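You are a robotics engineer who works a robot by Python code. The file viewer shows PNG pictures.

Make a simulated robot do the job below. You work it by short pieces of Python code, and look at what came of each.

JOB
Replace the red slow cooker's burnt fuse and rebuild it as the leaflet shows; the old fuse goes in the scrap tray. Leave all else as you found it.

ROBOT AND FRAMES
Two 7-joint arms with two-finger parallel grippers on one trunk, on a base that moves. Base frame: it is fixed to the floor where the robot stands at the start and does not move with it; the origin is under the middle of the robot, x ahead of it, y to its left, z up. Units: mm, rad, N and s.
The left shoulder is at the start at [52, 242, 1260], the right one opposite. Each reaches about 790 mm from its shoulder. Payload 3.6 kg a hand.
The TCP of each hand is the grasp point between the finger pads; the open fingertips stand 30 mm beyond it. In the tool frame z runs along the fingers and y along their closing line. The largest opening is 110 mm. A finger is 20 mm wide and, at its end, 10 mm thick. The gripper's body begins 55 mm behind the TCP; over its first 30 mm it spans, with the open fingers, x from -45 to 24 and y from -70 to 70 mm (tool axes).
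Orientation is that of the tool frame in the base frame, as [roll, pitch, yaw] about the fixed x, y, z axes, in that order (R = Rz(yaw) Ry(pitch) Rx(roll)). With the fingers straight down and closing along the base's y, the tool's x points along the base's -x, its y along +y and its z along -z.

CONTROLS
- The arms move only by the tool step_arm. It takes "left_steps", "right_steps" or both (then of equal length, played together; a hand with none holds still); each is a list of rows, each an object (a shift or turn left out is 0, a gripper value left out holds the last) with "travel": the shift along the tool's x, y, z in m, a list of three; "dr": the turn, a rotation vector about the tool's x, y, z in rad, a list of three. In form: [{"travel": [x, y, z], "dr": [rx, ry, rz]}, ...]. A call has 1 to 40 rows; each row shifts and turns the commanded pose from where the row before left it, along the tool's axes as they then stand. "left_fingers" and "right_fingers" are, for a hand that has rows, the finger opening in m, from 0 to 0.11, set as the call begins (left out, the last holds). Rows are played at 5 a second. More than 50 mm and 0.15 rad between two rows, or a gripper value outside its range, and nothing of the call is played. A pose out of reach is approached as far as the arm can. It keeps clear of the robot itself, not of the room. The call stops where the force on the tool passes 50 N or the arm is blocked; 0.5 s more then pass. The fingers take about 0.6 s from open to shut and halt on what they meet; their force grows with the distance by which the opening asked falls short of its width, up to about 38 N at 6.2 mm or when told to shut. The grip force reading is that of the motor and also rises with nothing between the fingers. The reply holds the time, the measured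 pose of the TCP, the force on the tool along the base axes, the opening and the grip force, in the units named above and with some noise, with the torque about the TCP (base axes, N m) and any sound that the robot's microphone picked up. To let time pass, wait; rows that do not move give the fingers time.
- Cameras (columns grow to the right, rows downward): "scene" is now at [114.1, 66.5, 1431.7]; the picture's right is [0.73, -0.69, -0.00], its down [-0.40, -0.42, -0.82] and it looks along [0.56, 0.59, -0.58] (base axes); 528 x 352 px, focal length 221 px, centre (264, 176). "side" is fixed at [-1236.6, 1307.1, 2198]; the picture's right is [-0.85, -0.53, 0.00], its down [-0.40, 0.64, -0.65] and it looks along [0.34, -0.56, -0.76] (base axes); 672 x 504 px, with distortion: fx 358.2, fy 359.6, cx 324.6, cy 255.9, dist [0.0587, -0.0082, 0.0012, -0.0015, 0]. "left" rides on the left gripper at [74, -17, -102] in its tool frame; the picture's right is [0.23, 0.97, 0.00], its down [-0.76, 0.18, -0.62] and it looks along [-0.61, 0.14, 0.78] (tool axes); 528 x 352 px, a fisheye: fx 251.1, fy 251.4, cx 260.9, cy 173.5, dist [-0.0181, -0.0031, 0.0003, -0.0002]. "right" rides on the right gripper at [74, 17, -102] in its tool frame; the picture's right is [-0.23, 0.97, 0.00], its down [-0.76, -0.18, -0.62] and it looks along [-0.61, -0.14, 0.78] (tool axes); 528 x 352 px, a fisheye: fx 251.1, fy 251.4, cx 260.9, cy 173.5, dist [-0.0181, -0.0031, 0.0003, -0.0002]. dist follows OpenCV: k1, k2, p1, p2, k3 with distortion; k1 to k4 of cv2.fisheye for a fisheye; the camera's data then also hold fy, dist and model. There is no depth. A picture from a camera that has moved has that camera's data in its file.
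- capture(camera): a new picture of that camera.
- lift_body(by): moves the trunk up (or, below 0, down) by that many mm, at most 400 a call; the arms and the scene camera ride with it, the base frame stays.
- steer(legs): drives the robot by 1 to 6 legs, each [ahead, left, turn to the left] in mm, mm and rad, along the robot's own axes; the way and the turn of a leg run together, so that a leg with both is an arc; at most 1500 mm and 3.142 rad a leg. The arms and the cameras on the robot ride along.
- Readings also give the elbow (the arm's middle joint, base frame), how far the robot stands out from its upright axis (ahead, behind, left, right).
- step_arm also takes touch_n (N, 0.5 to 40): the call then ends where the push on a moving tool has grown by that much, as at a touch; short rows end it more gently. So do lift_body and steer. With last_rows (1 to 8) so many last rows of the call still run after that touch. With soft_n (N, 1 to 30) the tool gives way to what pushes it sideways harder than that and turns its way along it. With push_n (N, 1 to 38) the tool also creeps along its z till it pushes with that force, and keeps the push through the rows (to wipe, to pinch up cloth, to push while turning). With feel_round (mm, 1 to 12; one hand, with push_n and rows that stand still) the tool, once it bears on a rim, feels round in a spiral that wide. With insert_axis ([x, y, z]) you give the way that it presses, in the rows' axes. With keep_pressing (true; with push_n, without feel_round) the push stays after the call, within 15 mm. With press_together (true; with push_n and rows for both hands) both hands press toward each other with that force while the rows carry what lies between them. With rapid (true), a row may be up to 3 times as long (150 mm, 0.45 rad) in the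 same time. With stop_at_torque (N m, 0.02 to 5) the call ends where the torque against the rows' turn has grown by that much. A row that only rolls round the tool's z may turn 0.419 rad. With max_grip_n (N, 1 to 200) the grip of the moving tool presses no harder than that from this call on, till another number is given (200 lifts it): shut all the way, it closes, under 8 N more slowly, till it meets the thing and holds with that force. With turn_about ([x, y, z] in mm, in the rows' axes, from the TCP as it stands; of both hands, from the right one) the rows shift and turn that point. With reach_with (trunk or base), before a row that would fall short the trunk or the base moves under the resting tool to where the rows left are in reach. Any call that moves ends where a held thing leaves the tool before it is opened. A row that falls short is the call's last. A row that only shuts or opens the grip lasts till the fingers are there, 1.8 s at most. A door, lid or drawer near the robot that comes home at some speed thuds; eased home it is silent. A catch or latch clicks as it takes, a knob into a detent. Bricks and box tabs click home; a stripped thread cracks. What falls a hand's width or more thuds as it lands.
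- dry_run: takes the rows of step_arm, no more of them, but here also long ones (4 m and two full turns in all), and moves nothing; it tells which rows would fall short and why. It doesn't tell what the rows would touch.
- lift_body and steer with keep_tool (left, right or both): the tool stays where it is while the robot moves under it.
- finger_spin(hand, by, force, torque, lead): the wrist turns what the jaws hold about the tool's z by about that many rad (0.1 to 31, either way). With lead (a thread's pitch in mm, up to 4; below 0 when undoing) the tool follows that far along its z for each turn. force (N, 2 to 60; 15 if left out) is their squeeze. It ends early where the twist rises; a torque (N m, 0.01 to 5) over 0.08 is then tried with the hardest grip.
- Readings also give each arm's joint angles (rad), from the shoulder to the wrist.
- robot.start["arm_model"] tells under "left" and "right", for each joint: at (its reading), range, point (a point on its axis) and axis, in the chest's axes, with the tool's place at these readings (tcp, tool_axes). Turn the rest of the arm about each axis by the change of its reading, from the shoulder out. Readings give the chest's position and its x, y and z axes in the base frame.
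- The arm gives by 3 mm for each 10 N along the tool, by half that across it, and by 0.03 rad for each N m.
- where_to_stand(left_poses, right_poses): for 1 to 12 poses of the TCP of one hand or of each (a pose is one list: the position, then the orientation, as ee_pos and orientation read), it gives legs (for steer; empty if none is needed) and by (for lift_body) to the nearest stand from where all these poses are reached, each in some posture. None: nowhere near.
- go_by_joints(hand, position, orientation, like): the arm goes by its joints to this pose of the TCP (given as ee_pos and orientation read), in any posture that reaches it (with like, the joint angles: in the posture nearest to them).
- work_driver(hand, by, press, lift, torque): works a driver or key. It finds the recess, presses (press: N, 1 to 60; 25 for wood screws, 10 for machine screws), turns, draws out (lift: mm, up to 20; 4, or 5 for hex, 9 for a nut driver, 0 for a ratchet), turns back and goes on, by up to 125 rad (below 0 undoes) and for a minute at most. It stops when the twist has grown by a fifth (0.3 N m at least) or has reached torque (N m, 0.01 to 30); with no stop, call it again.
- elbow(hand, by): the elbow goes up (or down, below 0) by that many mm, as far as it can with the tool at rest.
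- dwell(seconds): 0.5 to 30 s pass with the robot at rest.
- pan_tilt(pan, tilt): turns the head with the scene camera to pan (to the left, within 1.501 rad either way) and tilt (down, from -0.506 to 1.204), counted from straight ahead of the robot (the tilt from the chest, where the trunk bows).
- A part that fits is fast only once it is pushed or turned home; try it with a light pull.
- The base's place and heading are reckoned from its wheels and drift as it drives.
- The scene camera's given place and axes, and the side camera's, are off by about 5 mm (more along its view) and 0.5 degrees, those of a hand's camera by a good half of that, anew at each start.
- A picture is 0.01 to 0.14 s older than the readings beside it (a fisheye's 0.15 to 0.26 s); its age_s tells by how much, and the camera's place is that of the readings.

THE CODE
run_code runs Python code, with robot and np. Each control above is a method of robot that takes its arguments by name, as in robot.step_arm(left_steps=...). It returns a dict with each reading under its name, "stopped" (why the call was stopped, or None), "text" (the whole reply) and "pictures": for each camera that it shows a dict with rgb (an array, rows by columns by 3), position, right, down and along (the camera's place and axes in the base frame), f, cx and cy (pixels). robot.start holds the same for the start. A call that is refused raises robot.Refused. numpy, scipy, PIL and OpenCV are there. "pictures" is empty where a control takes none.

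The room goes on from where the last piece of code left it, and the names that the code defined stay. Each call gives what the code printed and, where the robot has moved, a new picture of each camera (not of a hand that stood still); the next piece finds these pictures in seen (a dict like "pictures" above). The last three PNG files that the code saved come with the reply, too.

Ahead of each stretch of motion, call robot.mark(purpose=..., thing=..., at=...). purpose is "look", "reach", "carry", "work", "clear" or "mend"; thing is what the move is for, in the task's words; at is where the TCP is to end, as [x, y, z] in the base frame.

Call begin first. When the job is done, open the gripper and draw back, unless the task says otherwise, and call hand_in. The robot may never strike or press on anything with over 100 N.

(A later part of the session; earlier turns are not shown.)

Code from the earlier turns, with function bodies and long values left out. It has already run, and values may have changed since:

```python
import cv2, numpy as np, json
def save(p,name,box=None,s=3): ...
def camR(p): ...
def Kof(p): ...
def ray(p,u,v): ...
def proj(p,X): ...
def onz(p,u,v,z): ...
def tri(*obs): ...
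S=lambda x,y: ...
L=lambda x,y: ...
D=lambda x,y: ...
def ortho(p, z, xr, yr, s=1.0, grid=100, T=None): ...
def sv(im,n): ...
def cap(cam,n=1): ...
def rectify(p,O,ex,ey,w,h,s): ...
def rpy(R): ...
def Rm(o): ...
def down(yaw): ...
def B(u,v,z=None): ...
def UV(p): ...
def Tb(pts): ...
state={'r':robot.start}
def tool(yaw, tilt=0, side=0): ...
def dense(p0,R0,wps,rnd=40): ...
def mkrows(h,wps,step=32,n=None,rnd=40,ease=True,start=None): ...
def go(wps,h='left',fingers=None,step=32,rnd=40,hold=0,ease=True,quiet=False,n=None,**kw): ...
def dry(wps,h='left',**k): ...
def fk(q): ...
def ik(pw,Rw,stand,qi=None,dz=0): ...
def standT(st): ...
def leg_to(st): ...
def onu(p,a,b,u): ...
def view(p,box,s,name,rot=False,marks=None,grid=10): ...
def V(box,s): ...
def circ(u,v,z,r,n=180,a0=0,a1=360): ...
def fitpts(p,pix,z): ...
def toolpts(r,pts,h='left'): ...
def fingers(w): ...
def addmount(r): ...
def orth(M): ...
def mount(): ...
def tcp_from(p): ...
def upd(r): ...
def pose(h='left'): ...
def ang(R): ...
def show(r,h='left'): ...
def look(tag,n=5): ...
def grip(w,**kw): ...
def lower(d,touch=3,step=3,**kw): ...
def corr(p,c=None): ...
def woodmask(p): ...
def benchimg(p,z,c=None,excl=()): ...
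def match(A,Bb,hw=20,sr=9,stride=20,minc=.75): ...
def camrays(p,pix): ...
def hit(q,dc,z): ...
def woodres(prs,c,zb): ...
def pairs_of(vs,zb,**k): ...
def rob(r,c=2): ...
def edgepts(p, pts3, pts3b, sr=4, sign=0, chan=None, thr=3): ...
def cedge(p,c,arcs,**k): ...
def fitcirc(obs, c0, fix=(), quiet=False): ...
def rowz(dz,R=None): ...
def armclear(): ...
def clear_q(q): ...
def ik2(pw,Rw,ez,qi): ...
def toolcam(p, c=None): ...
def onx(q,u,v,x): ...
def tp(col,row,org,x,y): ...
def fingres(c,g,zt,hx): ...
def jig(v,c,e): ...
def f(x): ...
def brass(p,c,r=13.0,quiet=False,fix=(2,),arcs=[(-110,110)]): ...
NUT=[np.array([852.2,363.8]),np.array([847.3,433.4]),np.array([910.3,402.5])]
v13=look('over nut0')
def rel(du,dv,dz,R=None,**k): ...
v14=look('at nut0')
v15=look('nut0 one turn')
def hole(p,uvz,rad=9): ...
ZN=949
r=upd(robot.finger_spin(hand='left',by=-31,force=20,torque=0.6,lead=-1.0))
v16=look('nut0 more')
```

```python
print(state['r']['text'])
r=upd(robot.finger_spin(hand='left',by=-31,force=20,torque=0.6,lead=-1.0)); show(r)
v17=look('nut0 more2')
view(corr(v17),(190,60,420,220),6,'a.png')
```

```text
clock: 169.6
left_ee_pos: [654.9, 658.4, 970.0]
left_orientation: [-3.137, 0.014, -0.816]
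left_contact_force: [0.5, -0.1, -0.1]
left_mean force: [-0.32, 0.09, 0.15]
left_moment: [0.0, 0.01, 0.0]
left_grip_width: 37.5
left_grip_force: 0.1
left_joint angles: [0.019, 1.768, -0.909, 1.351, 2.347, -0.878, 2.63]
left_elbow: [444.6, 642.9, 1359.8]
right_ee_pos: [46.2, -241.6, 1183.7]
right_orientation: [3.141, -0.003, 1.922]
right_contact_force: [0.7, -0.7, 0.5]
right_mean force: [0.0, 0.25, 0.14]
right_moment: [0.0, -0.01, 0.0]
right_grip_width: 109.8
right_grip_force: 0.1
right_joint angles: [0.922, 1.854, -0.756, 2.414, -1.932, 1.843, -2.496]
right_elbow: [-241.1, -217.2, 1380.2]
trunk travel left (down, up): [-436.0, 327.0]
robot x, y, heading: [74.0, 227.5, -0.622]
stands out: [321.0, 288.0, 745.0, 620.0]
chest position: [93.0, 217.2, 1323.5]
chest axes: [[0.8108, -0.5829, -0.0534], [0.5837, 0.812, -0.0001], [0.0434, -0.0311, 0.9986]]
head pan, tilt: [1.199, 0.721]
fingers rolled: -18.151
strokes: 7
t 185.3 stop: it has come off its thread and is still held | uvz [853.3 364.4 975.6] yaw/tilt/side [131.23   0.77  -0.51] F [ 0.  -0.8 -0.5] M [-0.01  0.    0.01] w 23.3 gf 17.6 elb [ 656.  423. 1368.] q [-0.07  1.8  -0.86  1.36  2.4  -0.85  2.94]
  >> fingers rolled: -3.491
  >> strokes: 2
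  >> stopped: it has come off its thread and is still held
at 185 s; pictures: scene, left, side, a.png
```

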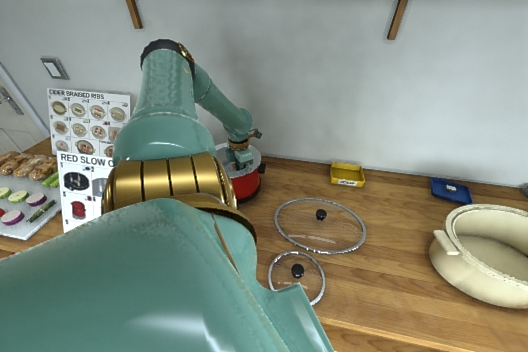

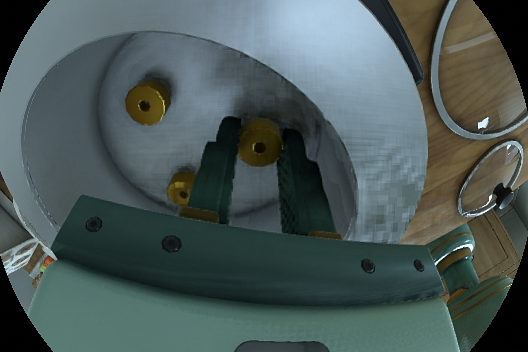

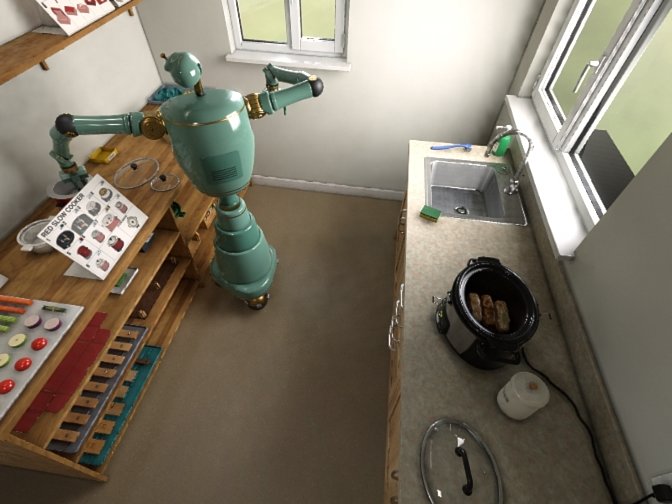

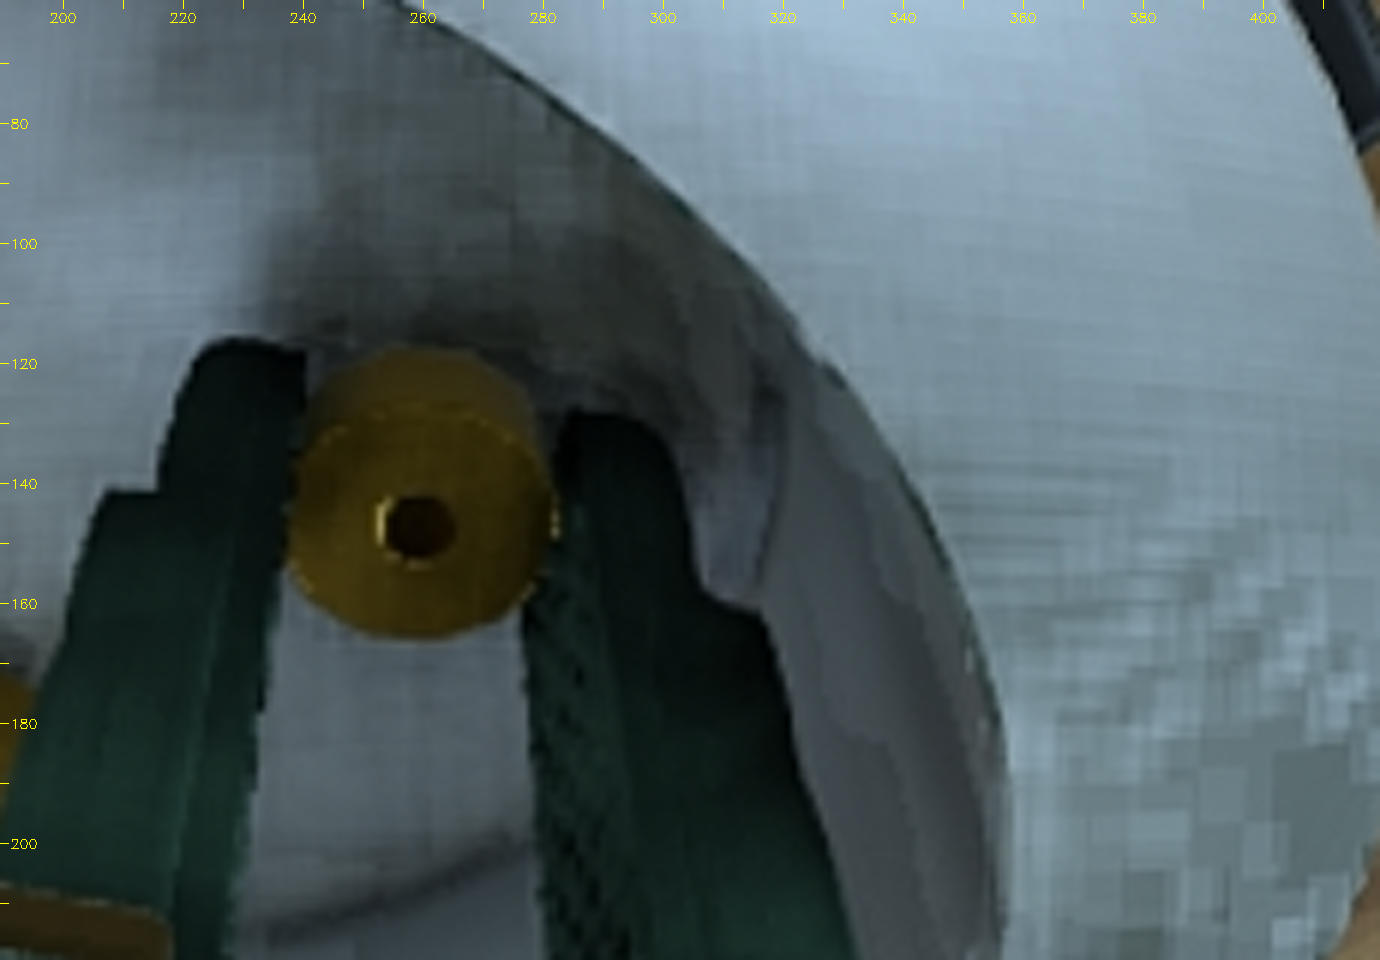

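```python
STUD_TCP=[UV(pose()[0])]
NUTSPOT=[(650,330),(650,268),(702,285)]; NUT_SET=[]
def park_nut(k,yaw=40):
    p,R=pose(); u,v=NUTSPOT[k]
    robot.mark(purpose='carry',thing='nut',at=list(map(float,B(u,v,893))))
    y0=ang(R)[0]; pu=UV(p)
    wp=[(p+[0,0,40],R),(B(pu[0],pu[1],1075),tool(y0-10 if y0>yaw else y0)),(B(u+30,v+5,1060),tool(yaw)),(B(u,v,960),tool(yaw)),(B(u,v,903),tool(yaw))]
    d=dry(wp)
    if 'every row' not in d['text']: return
    r=go(wp,step=30,rnd=30); print('clear',armclear())
    if r['stopped'] is None:
        r=lower(16,touch=2.5,step=2)
park_nut(0)
v18=look('nut0 on bench')
view(corr(v18),(190,60,420,220),6,'a.png')
```

```text
every row is in reach
t 190.8 stop: None | uvz [647.1 328.9 902.8] yaw/tilt/side [40.22  0.01  0.17] F [-0.4 -0.3  0. ] M [-0.01 -0.02  0.  ] w 23.1 gf 36.4 elb [ 641.  450. 1355.] q [ 0.33  1.77 -1.46  2.08  1.09 -0.56  2.55]
clear 69
t 192.5 stop: stopped in row 6 (left hand): the force on the tool changed by as much as was asked; the commanded pose now lies on the row's line, as far along as the tool got | uvz [649.1 329.3 894. ] yaw/tilt/side [40.21  0.01  0.08] F [-0.3  0.6  1.8] M [0.   0.01 0.  ] w 23.1 gf 36.9 elb [ 643.  449. 1350.] q [ 0.33  1.74 -1.47  2.05  1.08 -0.55  2.56]
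  >> stopped in row 6 (left hand): the force on the tool changed by as much as was asked; the commanded pose now lies on the row's line, as far along as the tool got
at 193 s; pictures: scene, left, side, a.png
```

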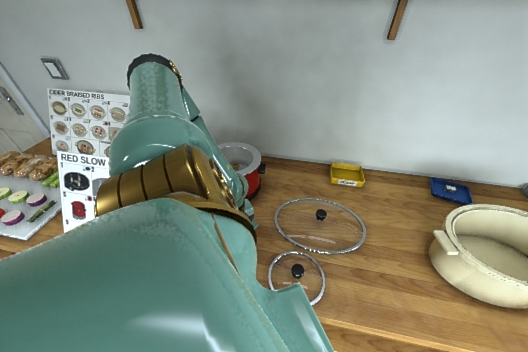

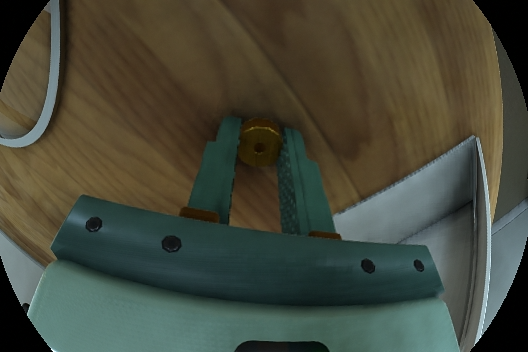

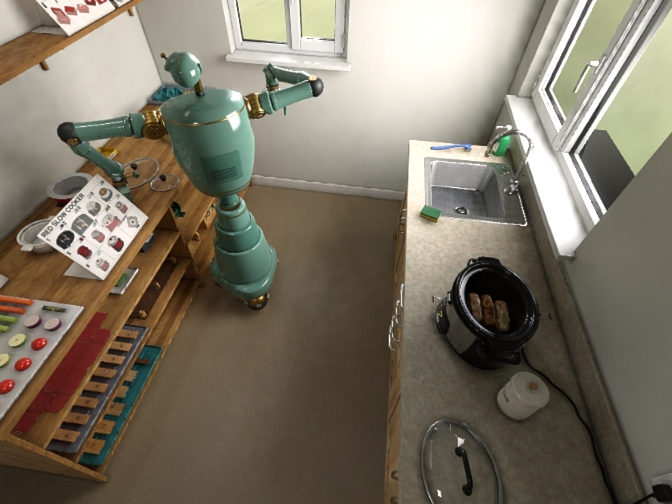

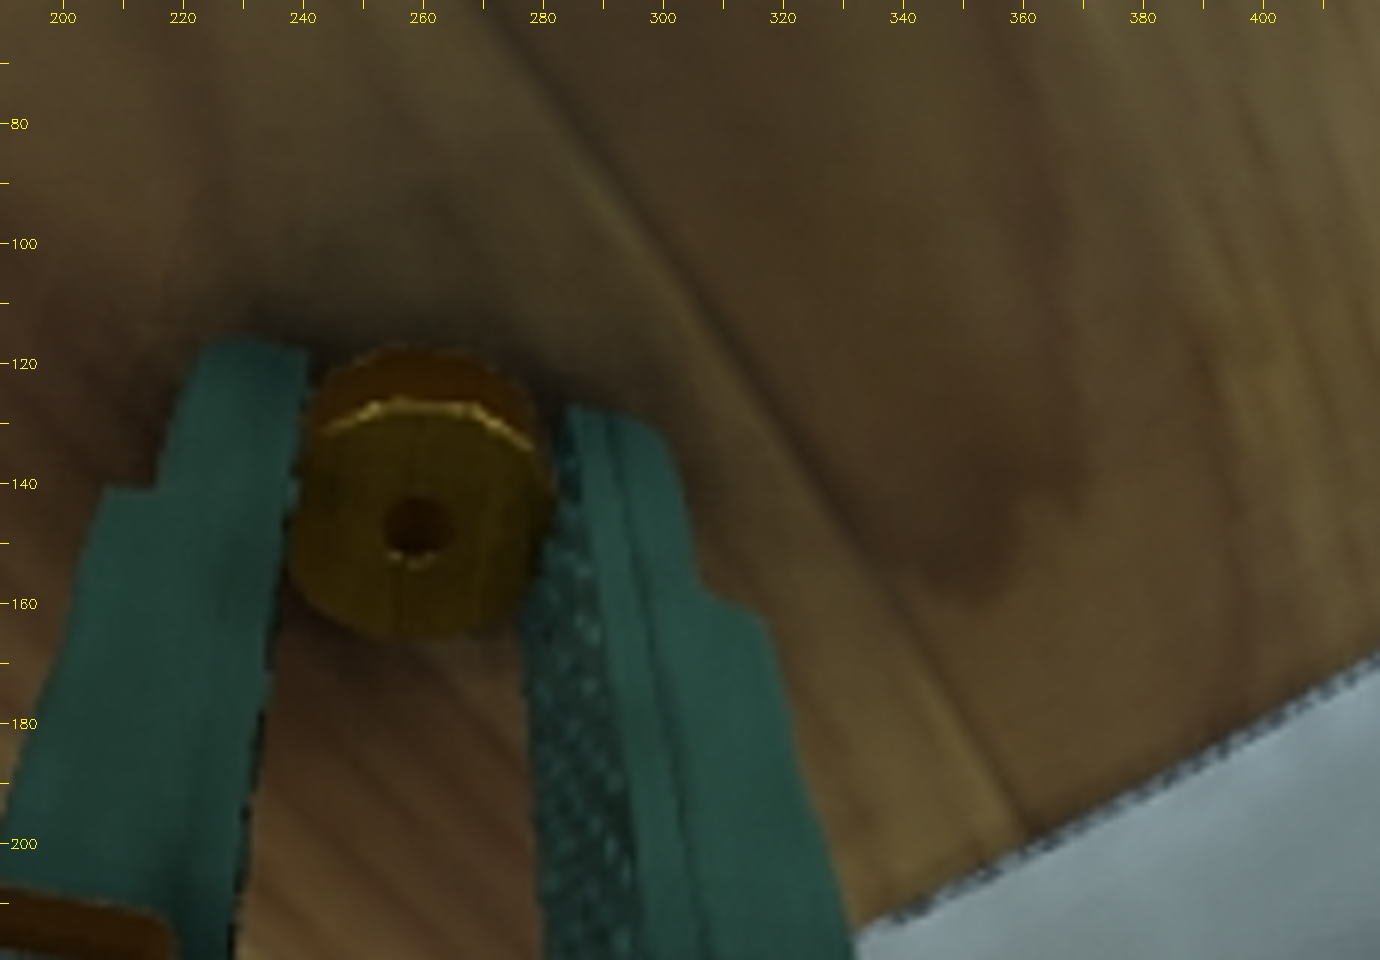

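```python
NUT=[np.array([853,364.8]),np.array([848.4,434.]),np.array([910.6,403.4])]
def release_and_reach(k,yaw=-35):
    robot.mark(purpose='clear',thing='nut',at=list(map(float,pose()[0]+[0,0,60])))
    r=grip(34); p,R=pose(); NUT_SET.append(UV(p)); y0=ang(R)[0]
    robot.mark(purpose='reach',thing='nut',at=list(map(float,B(*NUT[k],967))))
    pu=UV(p)
    wp=[(p+[0,0,70],R),(B(pu[0]+40,pu[1]+5,1065),tool(y0-25)),(B(*NUT[k],1070),tool(yaw)),(B(*NUT[k],990),tool(yaw))]
    r=go(wp,step=30,rnd=25,hold=2)
    v=look('over nut%d'%k); X=UV(onz(corr(v),*hole(v,(*NUT[k],ZN)),ZN)); print('nut',X,'tcp',UV(pose()[0]))
    view(corr(v),(130,0,420,220),5,'a.png',marks=[(circ(*X[:2],ZN,12.5),(255,0,0))]); return v,X
v19,X=release_and_reach(1)
```

```text
t 193.1 stop: None | uvz [649.3 329.3 893.7] yaw/tilt/side [40.21  0.01  0.11] F [ 0.  -0.8  0.4] M [0.03 0.01 0.  ] w 34.2 gf 0.1 elb [ 646.  450. 1350.] q [ 0.33  1.74 -1.47  2.05  1.08 -0.56  2.56]
t 197.8 stop: None | uvz [847.6 434.4 988.5] yaw/tilt/side [-34.97   0.2   -0.45] F [-0.  -0.6 -0.4] M [ 0.03  0.01 -0.05] w 34.2 gf 0.0 elb [ 627.  474. 1357.] q [ 0.76  1.83 -1.59  1.31  2.38 -0.98 -0.08]
nut [846.967 433.952 949.   ] tcp [847.604 434.351 988.483]
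at 198 s; pictures: scene, left, side, a.png
```

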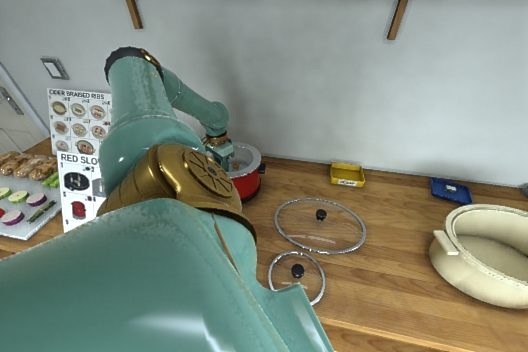

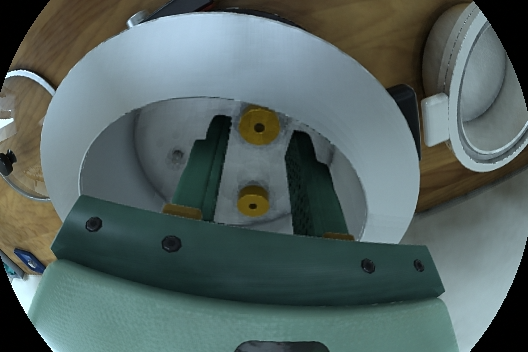

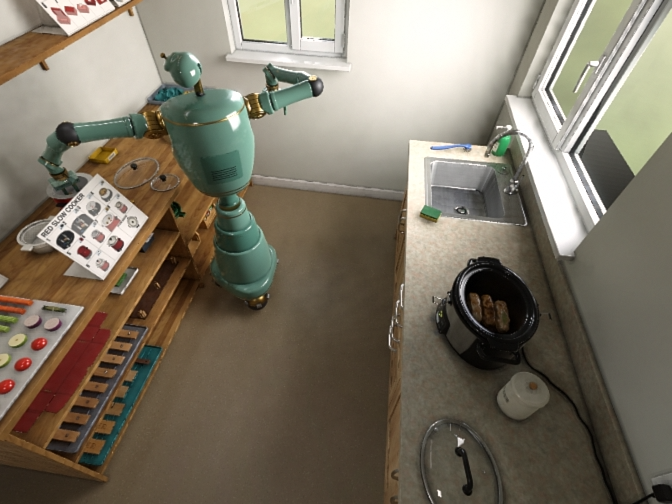

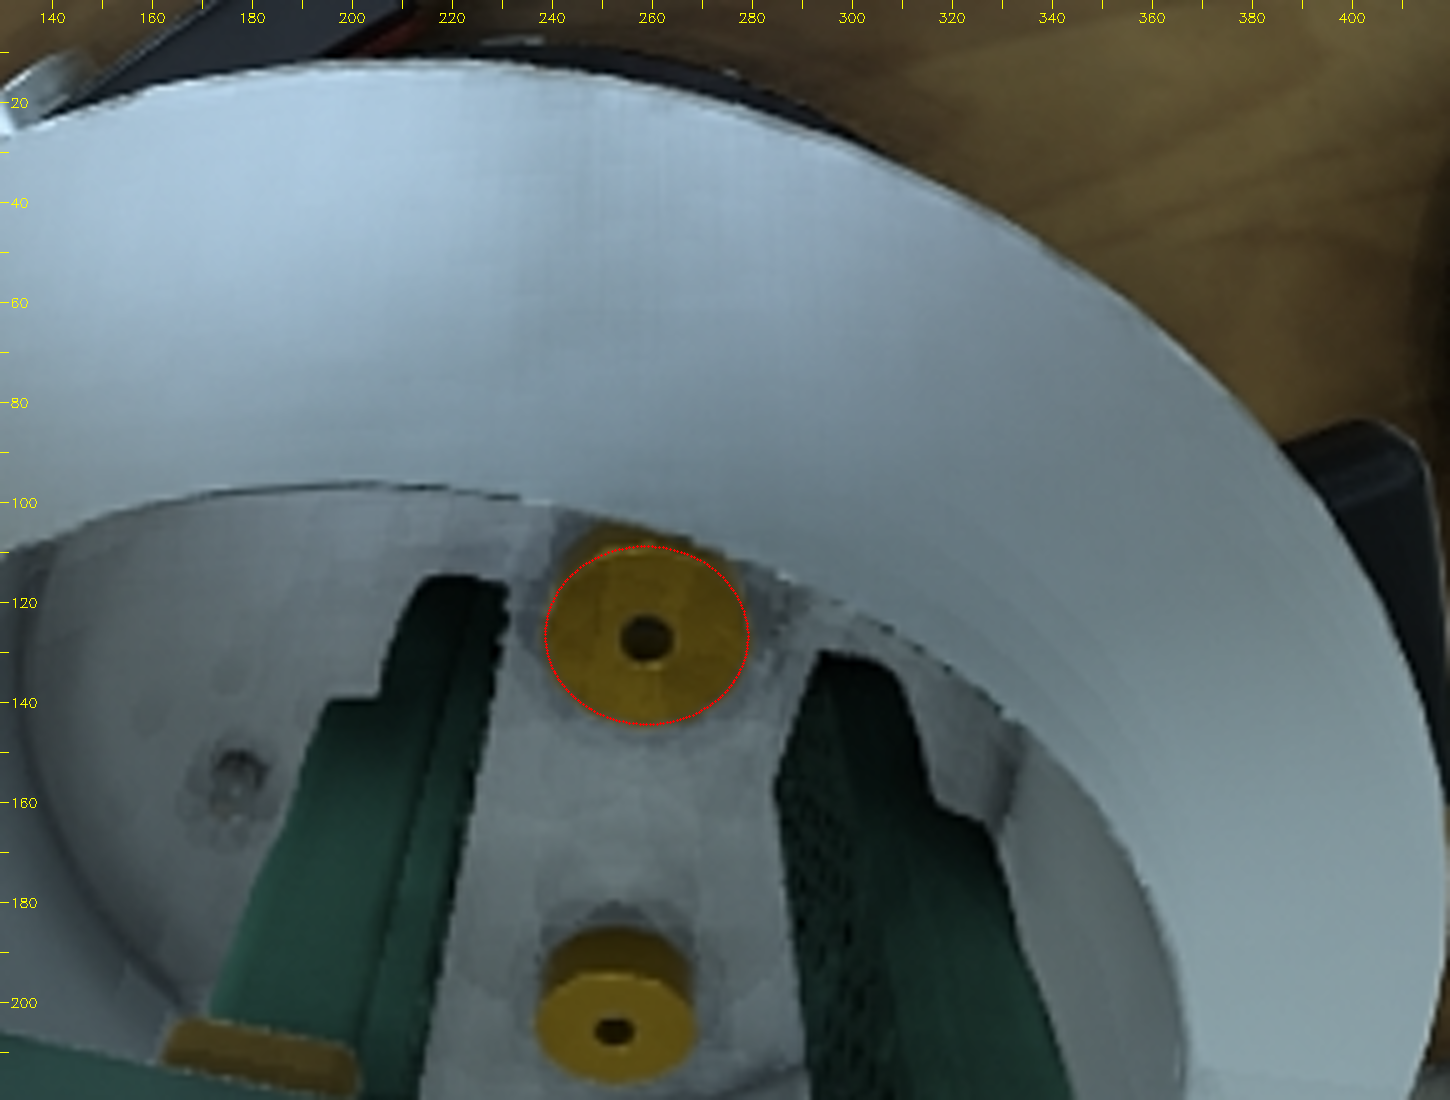

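```python
def undo(X):
    p=UV(pose()[0]); r=rel(X[0]-p[0],X[1]-p[1],966.3-p[2],step=12,hold=1)
    robot.mark(purpose='work',thing='nut',at=list(map(float,pose()[0])))
    for i in range(3):
        r=upd(robot.finger_spin(hand='left',by=-31,force=20,torque=0.6,lead=-1.0)); show(r)
        if r['stopped']: break
    v=look('nut off'); view(corr(v),(130,0,420,220),5,'a.png'); return v
v20=undo(X)
```

```text
t 199.2 stop: None | uvz [846.2 434.9 966.9] yaw/tilt/side [-35.09   0.26  -0.23] F [-0.6  0.  -1.5] M [0.   0.01 0.04] w 34.2 gf 0.0 elb [ 633.  466. 1349.] q [ 0.75  1.78 -1.63  1.27  2.39 -0.92 -0.12]
t 270.2 stop: None | uvz [847.6 434.4 970.2] yaw/tilt/side [135.     0.13  -0.84] F [ 0.1 -0.  -0.5] M [0.01 0.03 0.  ] w 38.8 gf 0.0 elb [ 651.  429. 1370.] q [ 0.01  1.82 -1.13  1.29  2.66 -0.76  2.66]
  >> fingers rolled: -18.675
  >> strokes: 7
t 332.4 stop: it has come off its thread and is still held | uvz [847.9 433.2 978.7] yaw/tilt/side [31.32  1.41  0.88] F [-0.1  0.  -0.9] M [-0.   -0.01  0.  ] w 24.6 gf 38.2 elb [ 640.  450. 1370.] q [ 0.33  1.82 -1.32  1.32  2.47 -0.83  1.  ]
  >> fingers rolled: -11.1
  >> strokes: 6
  >> stopped: it has come off its thread and is still held
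at 332 s; pictures: scene, left, side, a.png
```

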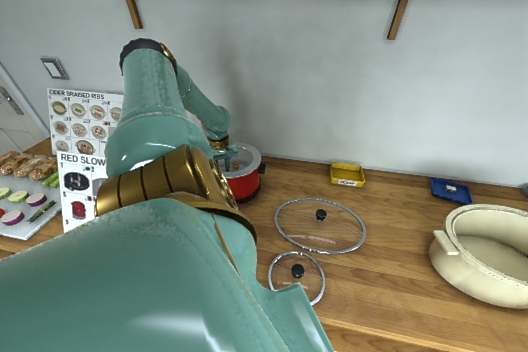

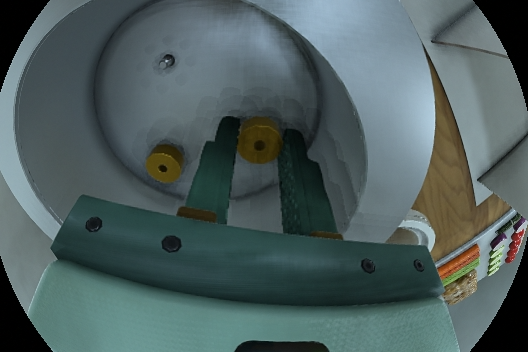

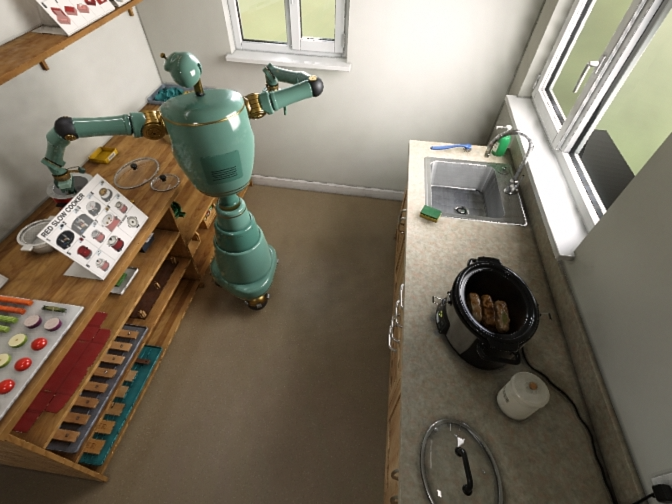

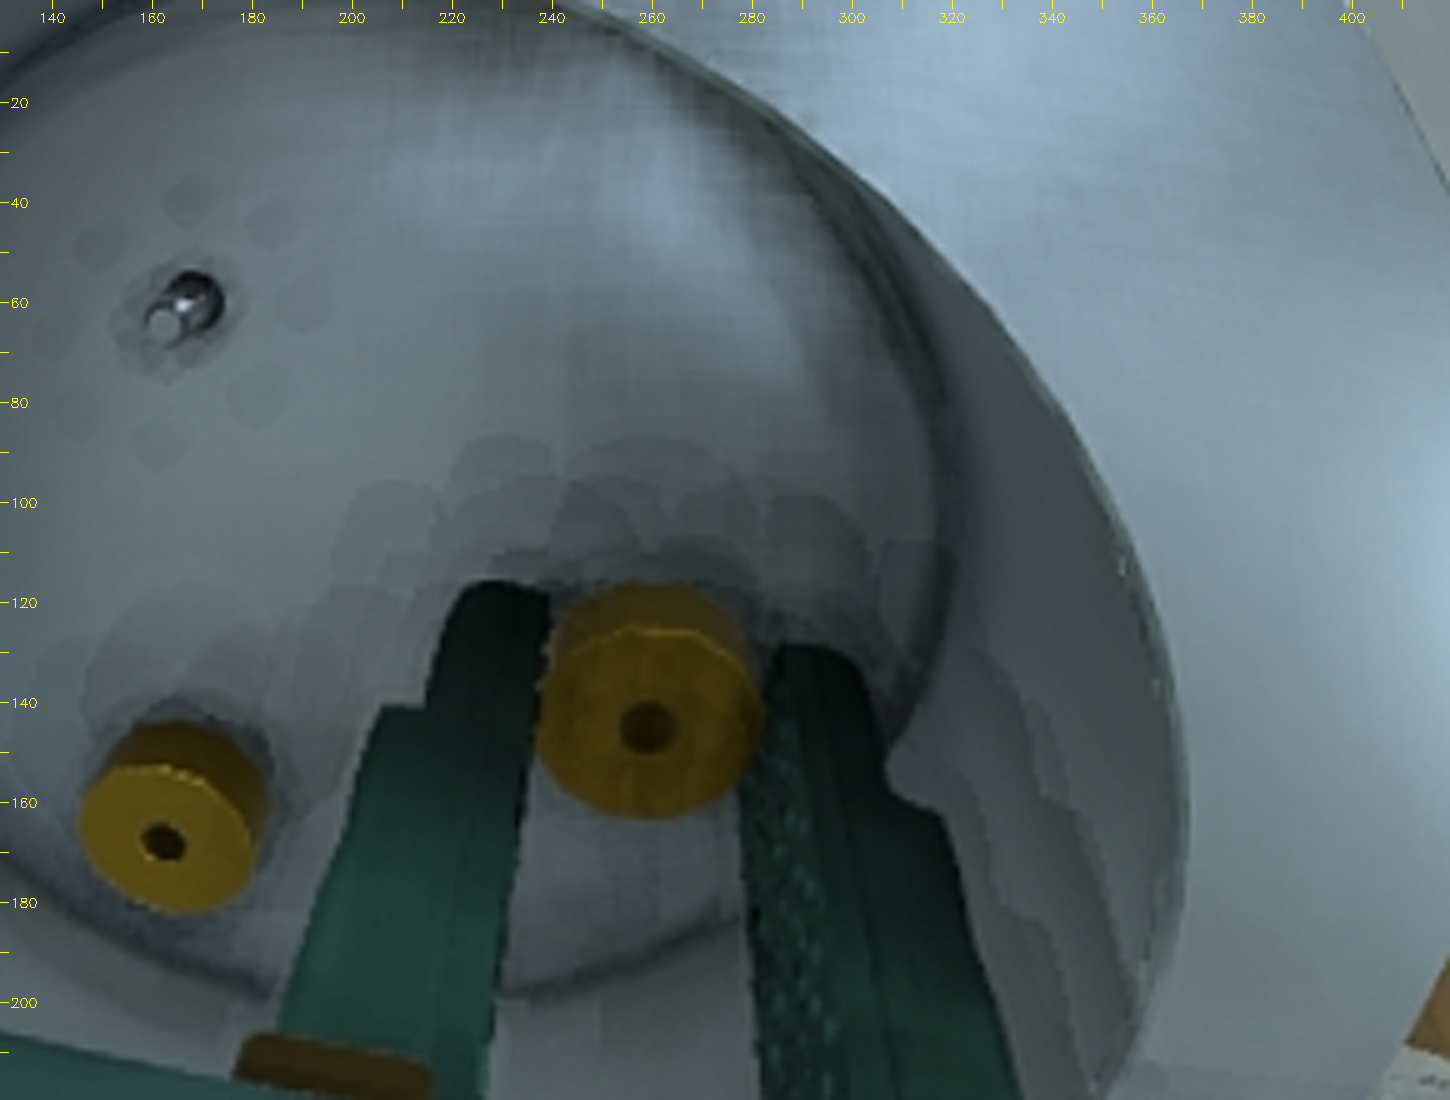

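```python
STUD_TCP.append(UV(pose()[0]))
park_nut(1,yaw=10)
if state['r']['stopped'] and UV(pose()[0])[2]<898:
    v21,X=release_and_reach(2)
```

```text
every row is in reach
t 336.6 stop: None | uvz [650.9 268.9 901.6] yaw/tilt/side [10.18  0.04 -0.02] F [-0.4 -0.  -0.9] M [ 0.01  0.01 -0.01] w 24.6 gf 38.5 elb [ 657.  427. 1336.] q [-0.21  1.7  -0.79  2.08  1.19 -0.72  2.14]
clear 109
t 338.0 stop: stopped in row 5 (left hand): the force on the tool changed by as much as was asked; the commanded pose now lies on the row's line, as far along as the tool got | uvz [649.4 268.4 897.1] yaw/tilt/side [10.05 -0.05 -0.09] F [-0.6  0.4  0.7] M [ 0.03 -0.01 -0.01] w 24.6 gf 37.9 elb [ 660.  425. 1332.] q [-0.22  1.68 -0.79  2.07  1.18 -0.72  2.14]
  >> stopped in row 5 (left hand): the force on the tool changed by as much as was asked; the commanded pose now lies on the row's line, as far along as the tool got
t 338.6 stop: None | uvz [649.5 268.3 896.6] yaw/tilt/side [10.05 -0.05 -0.08] F [-0.3  0.4 -1.2] M [0.   0.   0.01] w 33.6 gf 0.0 elb [ 659.  428. 1327.] q [-0.22  1.68 -0.79  2.07  1.18 -0.73  2.14]
t 343.1 stop: None | uvz [911.6 403.7 990. ] yaw/tilt/side [-34.86   0.14  -0.08] F [ 0.1  0.1 -0.4] M [-0.01  0.02 -0.02] w 33.6 gf 0.1 elb [ 654.  431. 1316.] q [ 0.35  1.61 -1.02  0.94  2.43 -1.21 -0.08]
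nut [909.931 403.281 949.   ] tcp [911.642 403.705 990.017]
at 343 s; pictures: scene, left, side, a.png
```

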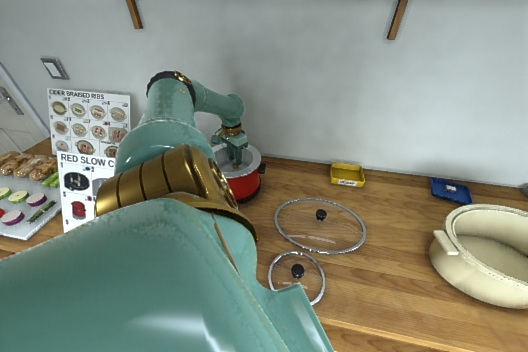

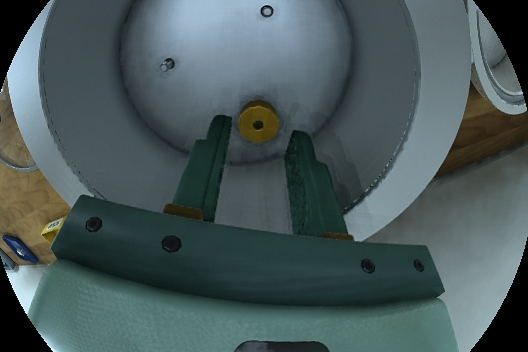

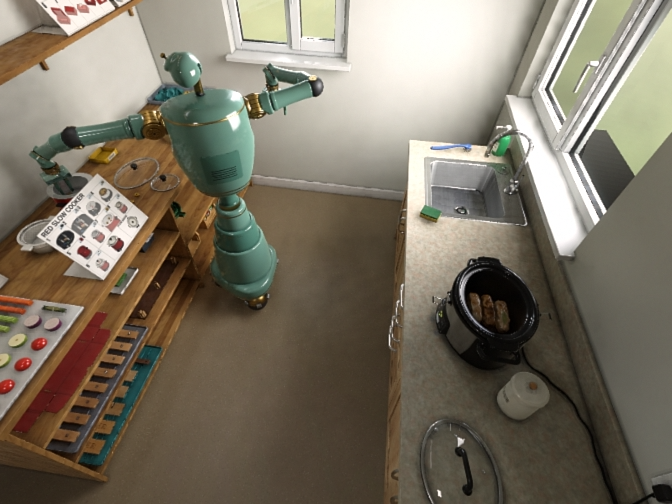

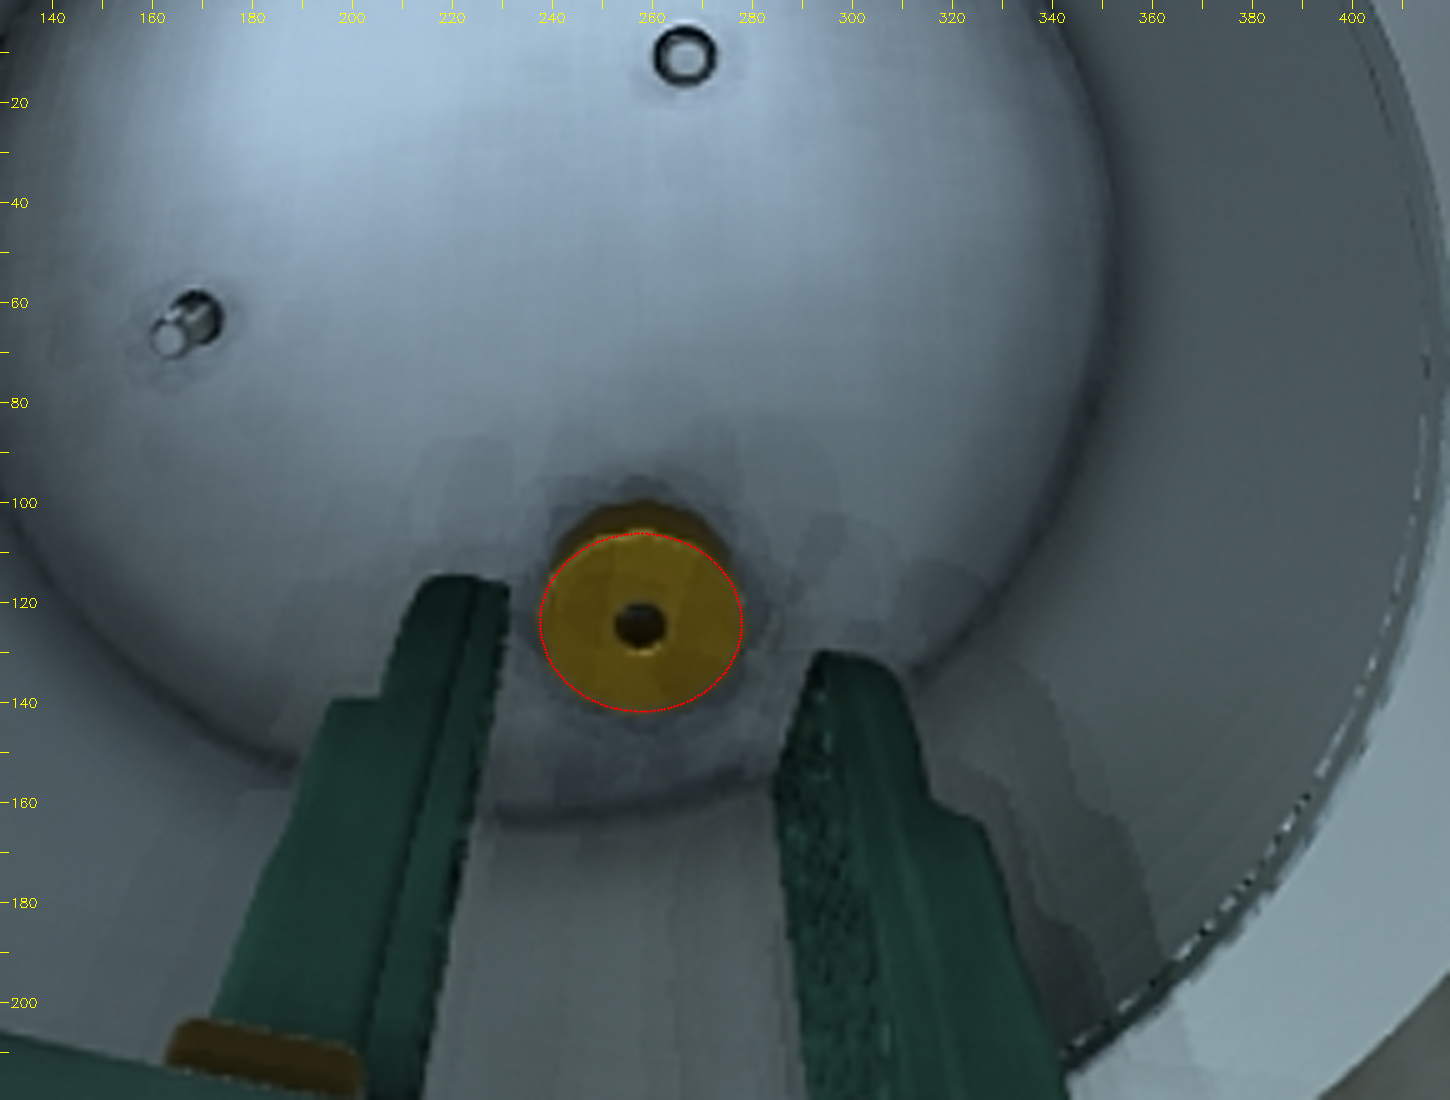

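```python
v22=undo(X)
```

```text
t 344.2 stop: None | uvz [910.  403.1 967. ] yaw/tilt/side [-34.9    0.15  -0.14] F [ 0.2  0.1 -0.8] M [ 0.02 -0.02  0.  ] w 33.6 gf 0.0 elb [ 659.  426. 1297.] q [ 0.34  1.55 -1.02  0.88  2.4  -1.19 -0.1 ]
t 415.4 stop: None | uvz [910.4 403.5 969.7] yaw/tilt/side [114.9    0.21  -0.99] F [ 0.   0.  -0.3] M [ 0.03 -0.   -0.02] w 39.9 gf 0.2 elb [ 657.  428. 1302.] q [ 0.05  1.57 -0.75  0.92  2.39 -1.16  2.53]
  >> fingers rolled: -18.326
  >> strokes: 7
t 455.8 stop: it has come off its thread and is still held | uvz [910.1 402.3 975.8] yaw/tilt/side [114.82   0.47  -0.34] F [ 0.   0.1 -0.8] M [-0.02  0.02 -0.03] w 24.3 gf 17.5 elb [ 658.  428. 1306.] q [ 0.04  1.58 -0.71  0.92  2.39 -1.19  2.54]
  >> fingers rolled: -9.425
  >> strokes: 4
  >> stopped: it has come off its thread and is still held
at 456 s; pictures: scene, left, side, a.png
```

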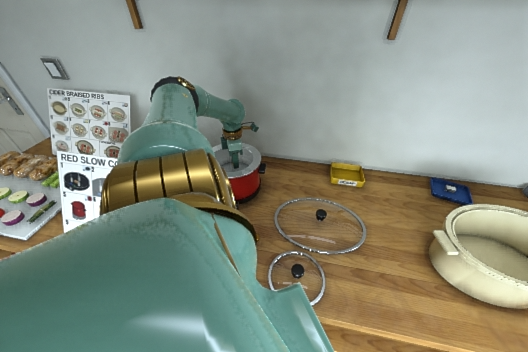

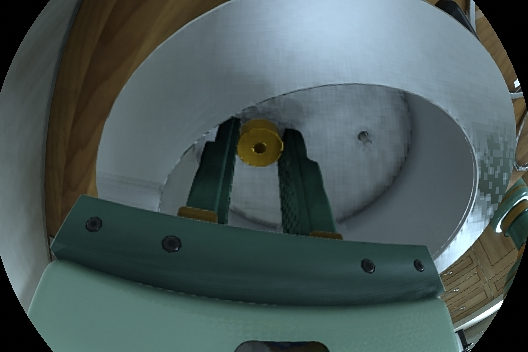

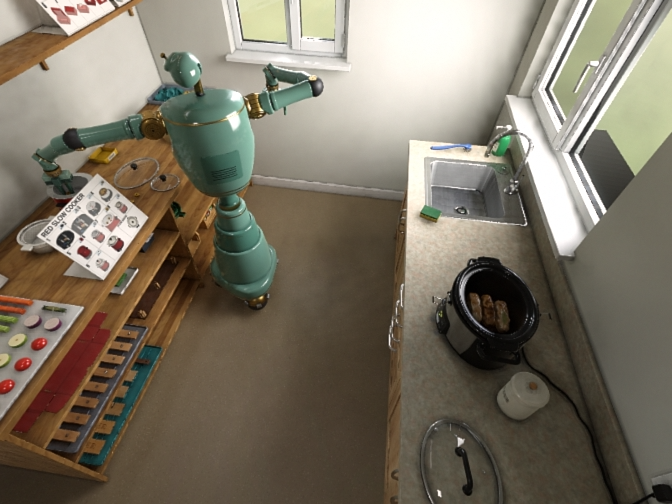

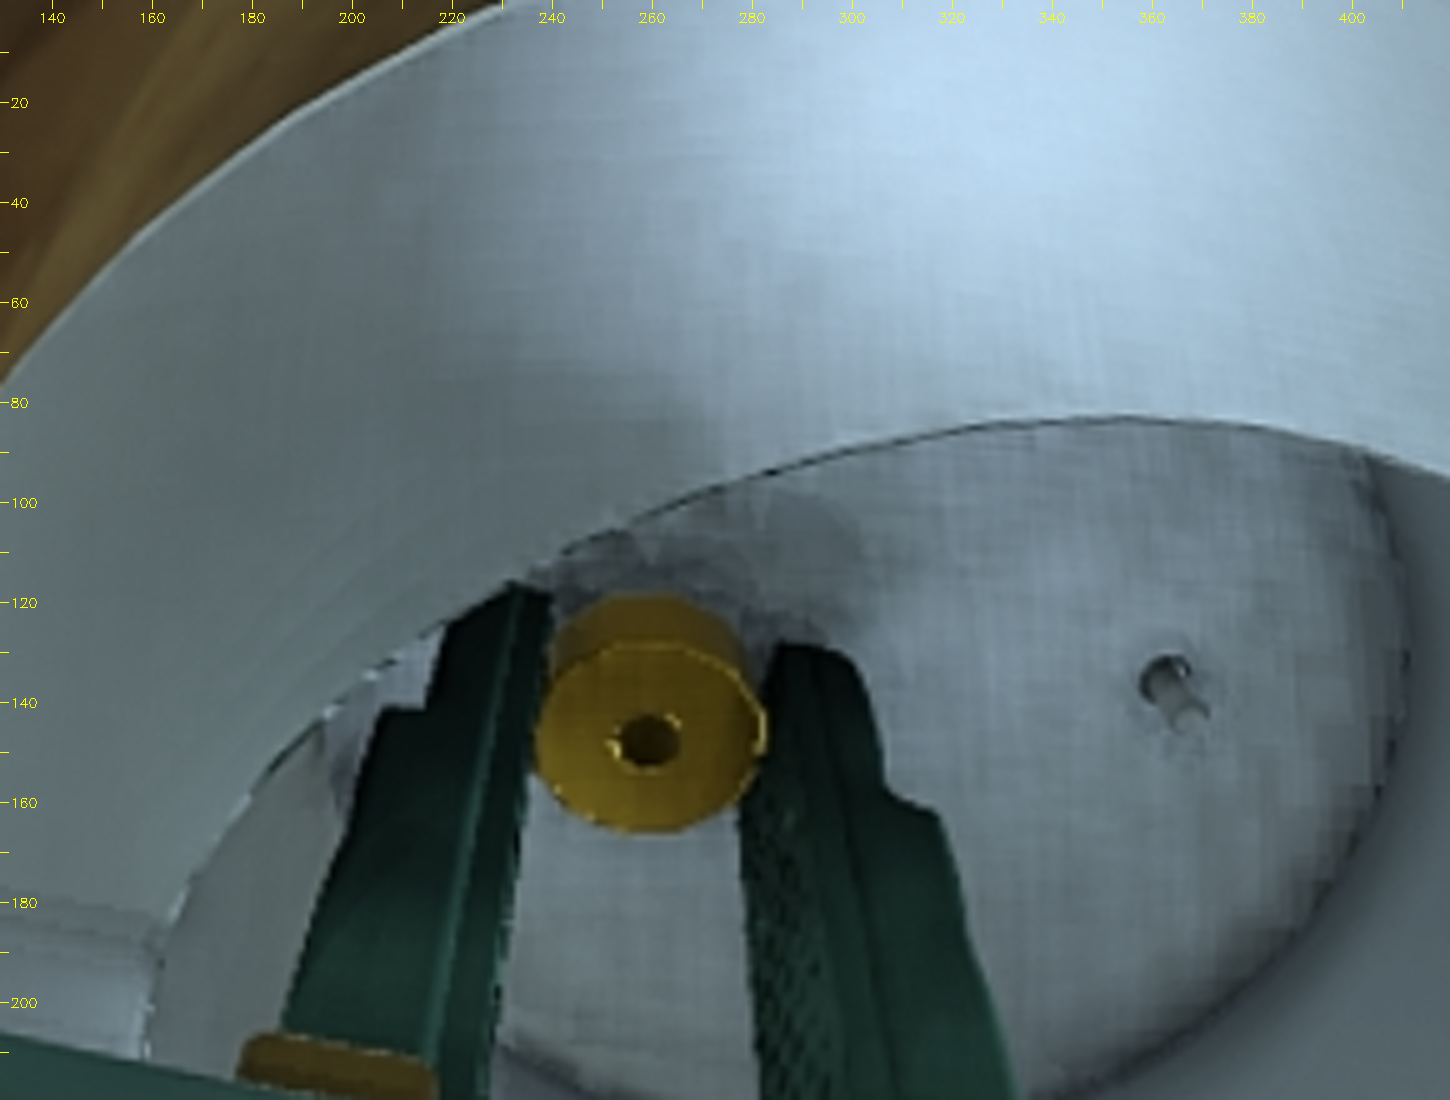

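```python
STUD_TCP.append(UV(pose()[0]))
park_nut(2,yaw=45)
def rimpose(c,r,yaw,z,side=1):
    y=np.array([-np.sin(np.radians(yaw)),np.cos(np.radians(yaw))]); q=np.array(c[:2])+side*r*y
    return (B(q[0],q[1],z),tool(yaw))
CTR=np.mean(STUD_TCP,0)[:2]; print(CTR,STUD_TCP)
if state['r']['stopped'] and UV(pose()[0])[2]<899:
    robot.mark(purpose='clear',thing='nut',at=list(map(float,pose()[0]+[0,0,60])))
    r=grip(36); p,R=pose(); NUT_SET.append(UV(p))
    wp=[(p+[0,0,110],R),(B(720,330,1070),tool(55)),rimpose(CTR,92.6,70,1075)]
    d=dry(wp+[rimpose(CTR,92.6,70,1028),rimpose(CTR,92.6,70,1125),rimpose((950,140),92.6,70,1120),rimpose((950,140),92.6,70,950)],step=45)
    if 'every row' in d['text']:
        robot.mark(purpose='reach',thing='liner',at=list(map(float,rimpose(CTR,92.6,70,1028)[0])))
        r=go(wp,hold=2); v23=look('over liner rim'); print(armclear())
        save(v23,'a.png',(0,0,400,260),3.6)
```

```text
every row is in reach
t 460.6 stop: None | uvz [701.3 285.  902.2] yaw/tilt/side [45.    0.24  0.13] F [-0.4  0.8 -0.7] M [ 0.02 -0.03  0.02] w 23.7 gf 36.9 elb [ 654.  434. 1338.] q [ 0.06  1.7  -1.02  1.92  1.44 -0.68  2.41]
clear 102
t 462.2 stop: stopped in row 6 (left hand): the force on the tool changed by as much as was asked; the commanded pose now lies on the row's line, as far along as the tool got | uvz [701.4 284.6 893.5] yaw/tilt/side [45.    0.27  0.08] F [-0.9  0.2  0.3] M [ 0.03 -0.03  0.01] w 23.7 gf 36.1 elb [ 653.  433. 1328.] q [ 0.06  1.68 -1.02  1.9   1.43 -0.69  2.41]
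  >> stopped in row 6 (left hand): the force on the tool changed by as much as was asked; the commanded pose now lies on the row's line, as far along as the tool got
[870.425 399.952] [array([853.328, 364.424, 975.598]), array([847.893, 433.175, 978.735]), array([910.054, 402.259, 975.754])]
t 462.9 stop: None | uvz [701.5 284.5 893.2] yaw/tilt/side [45.02  0.27  0.1 ] F [-0.6 -0.5  0.3] M [-0.05  0.   -0.01] w 35.8 gf 0.0 elb [ 653.  433. 1328.] q [ 0.06  1.68 -1.02  1.9   1.43 -0.69  2.41]
every row is in reach
t 465.8 stop: None | uvz [ 783.5  433.8 1075.9] yaw/tilt/side [70.09 -0.47  0.21] F [-0.8  0.4 -0.2] M [-0.01  0.02  0.  ] w 35.8 gf 0.1 elb [ 582.  474. 1471.] q [ 0.46  2.17 -1.4   1.72  2.48 -0.85  1.74]
126
at 466 s; pictures: scene, left, side, a.png
```

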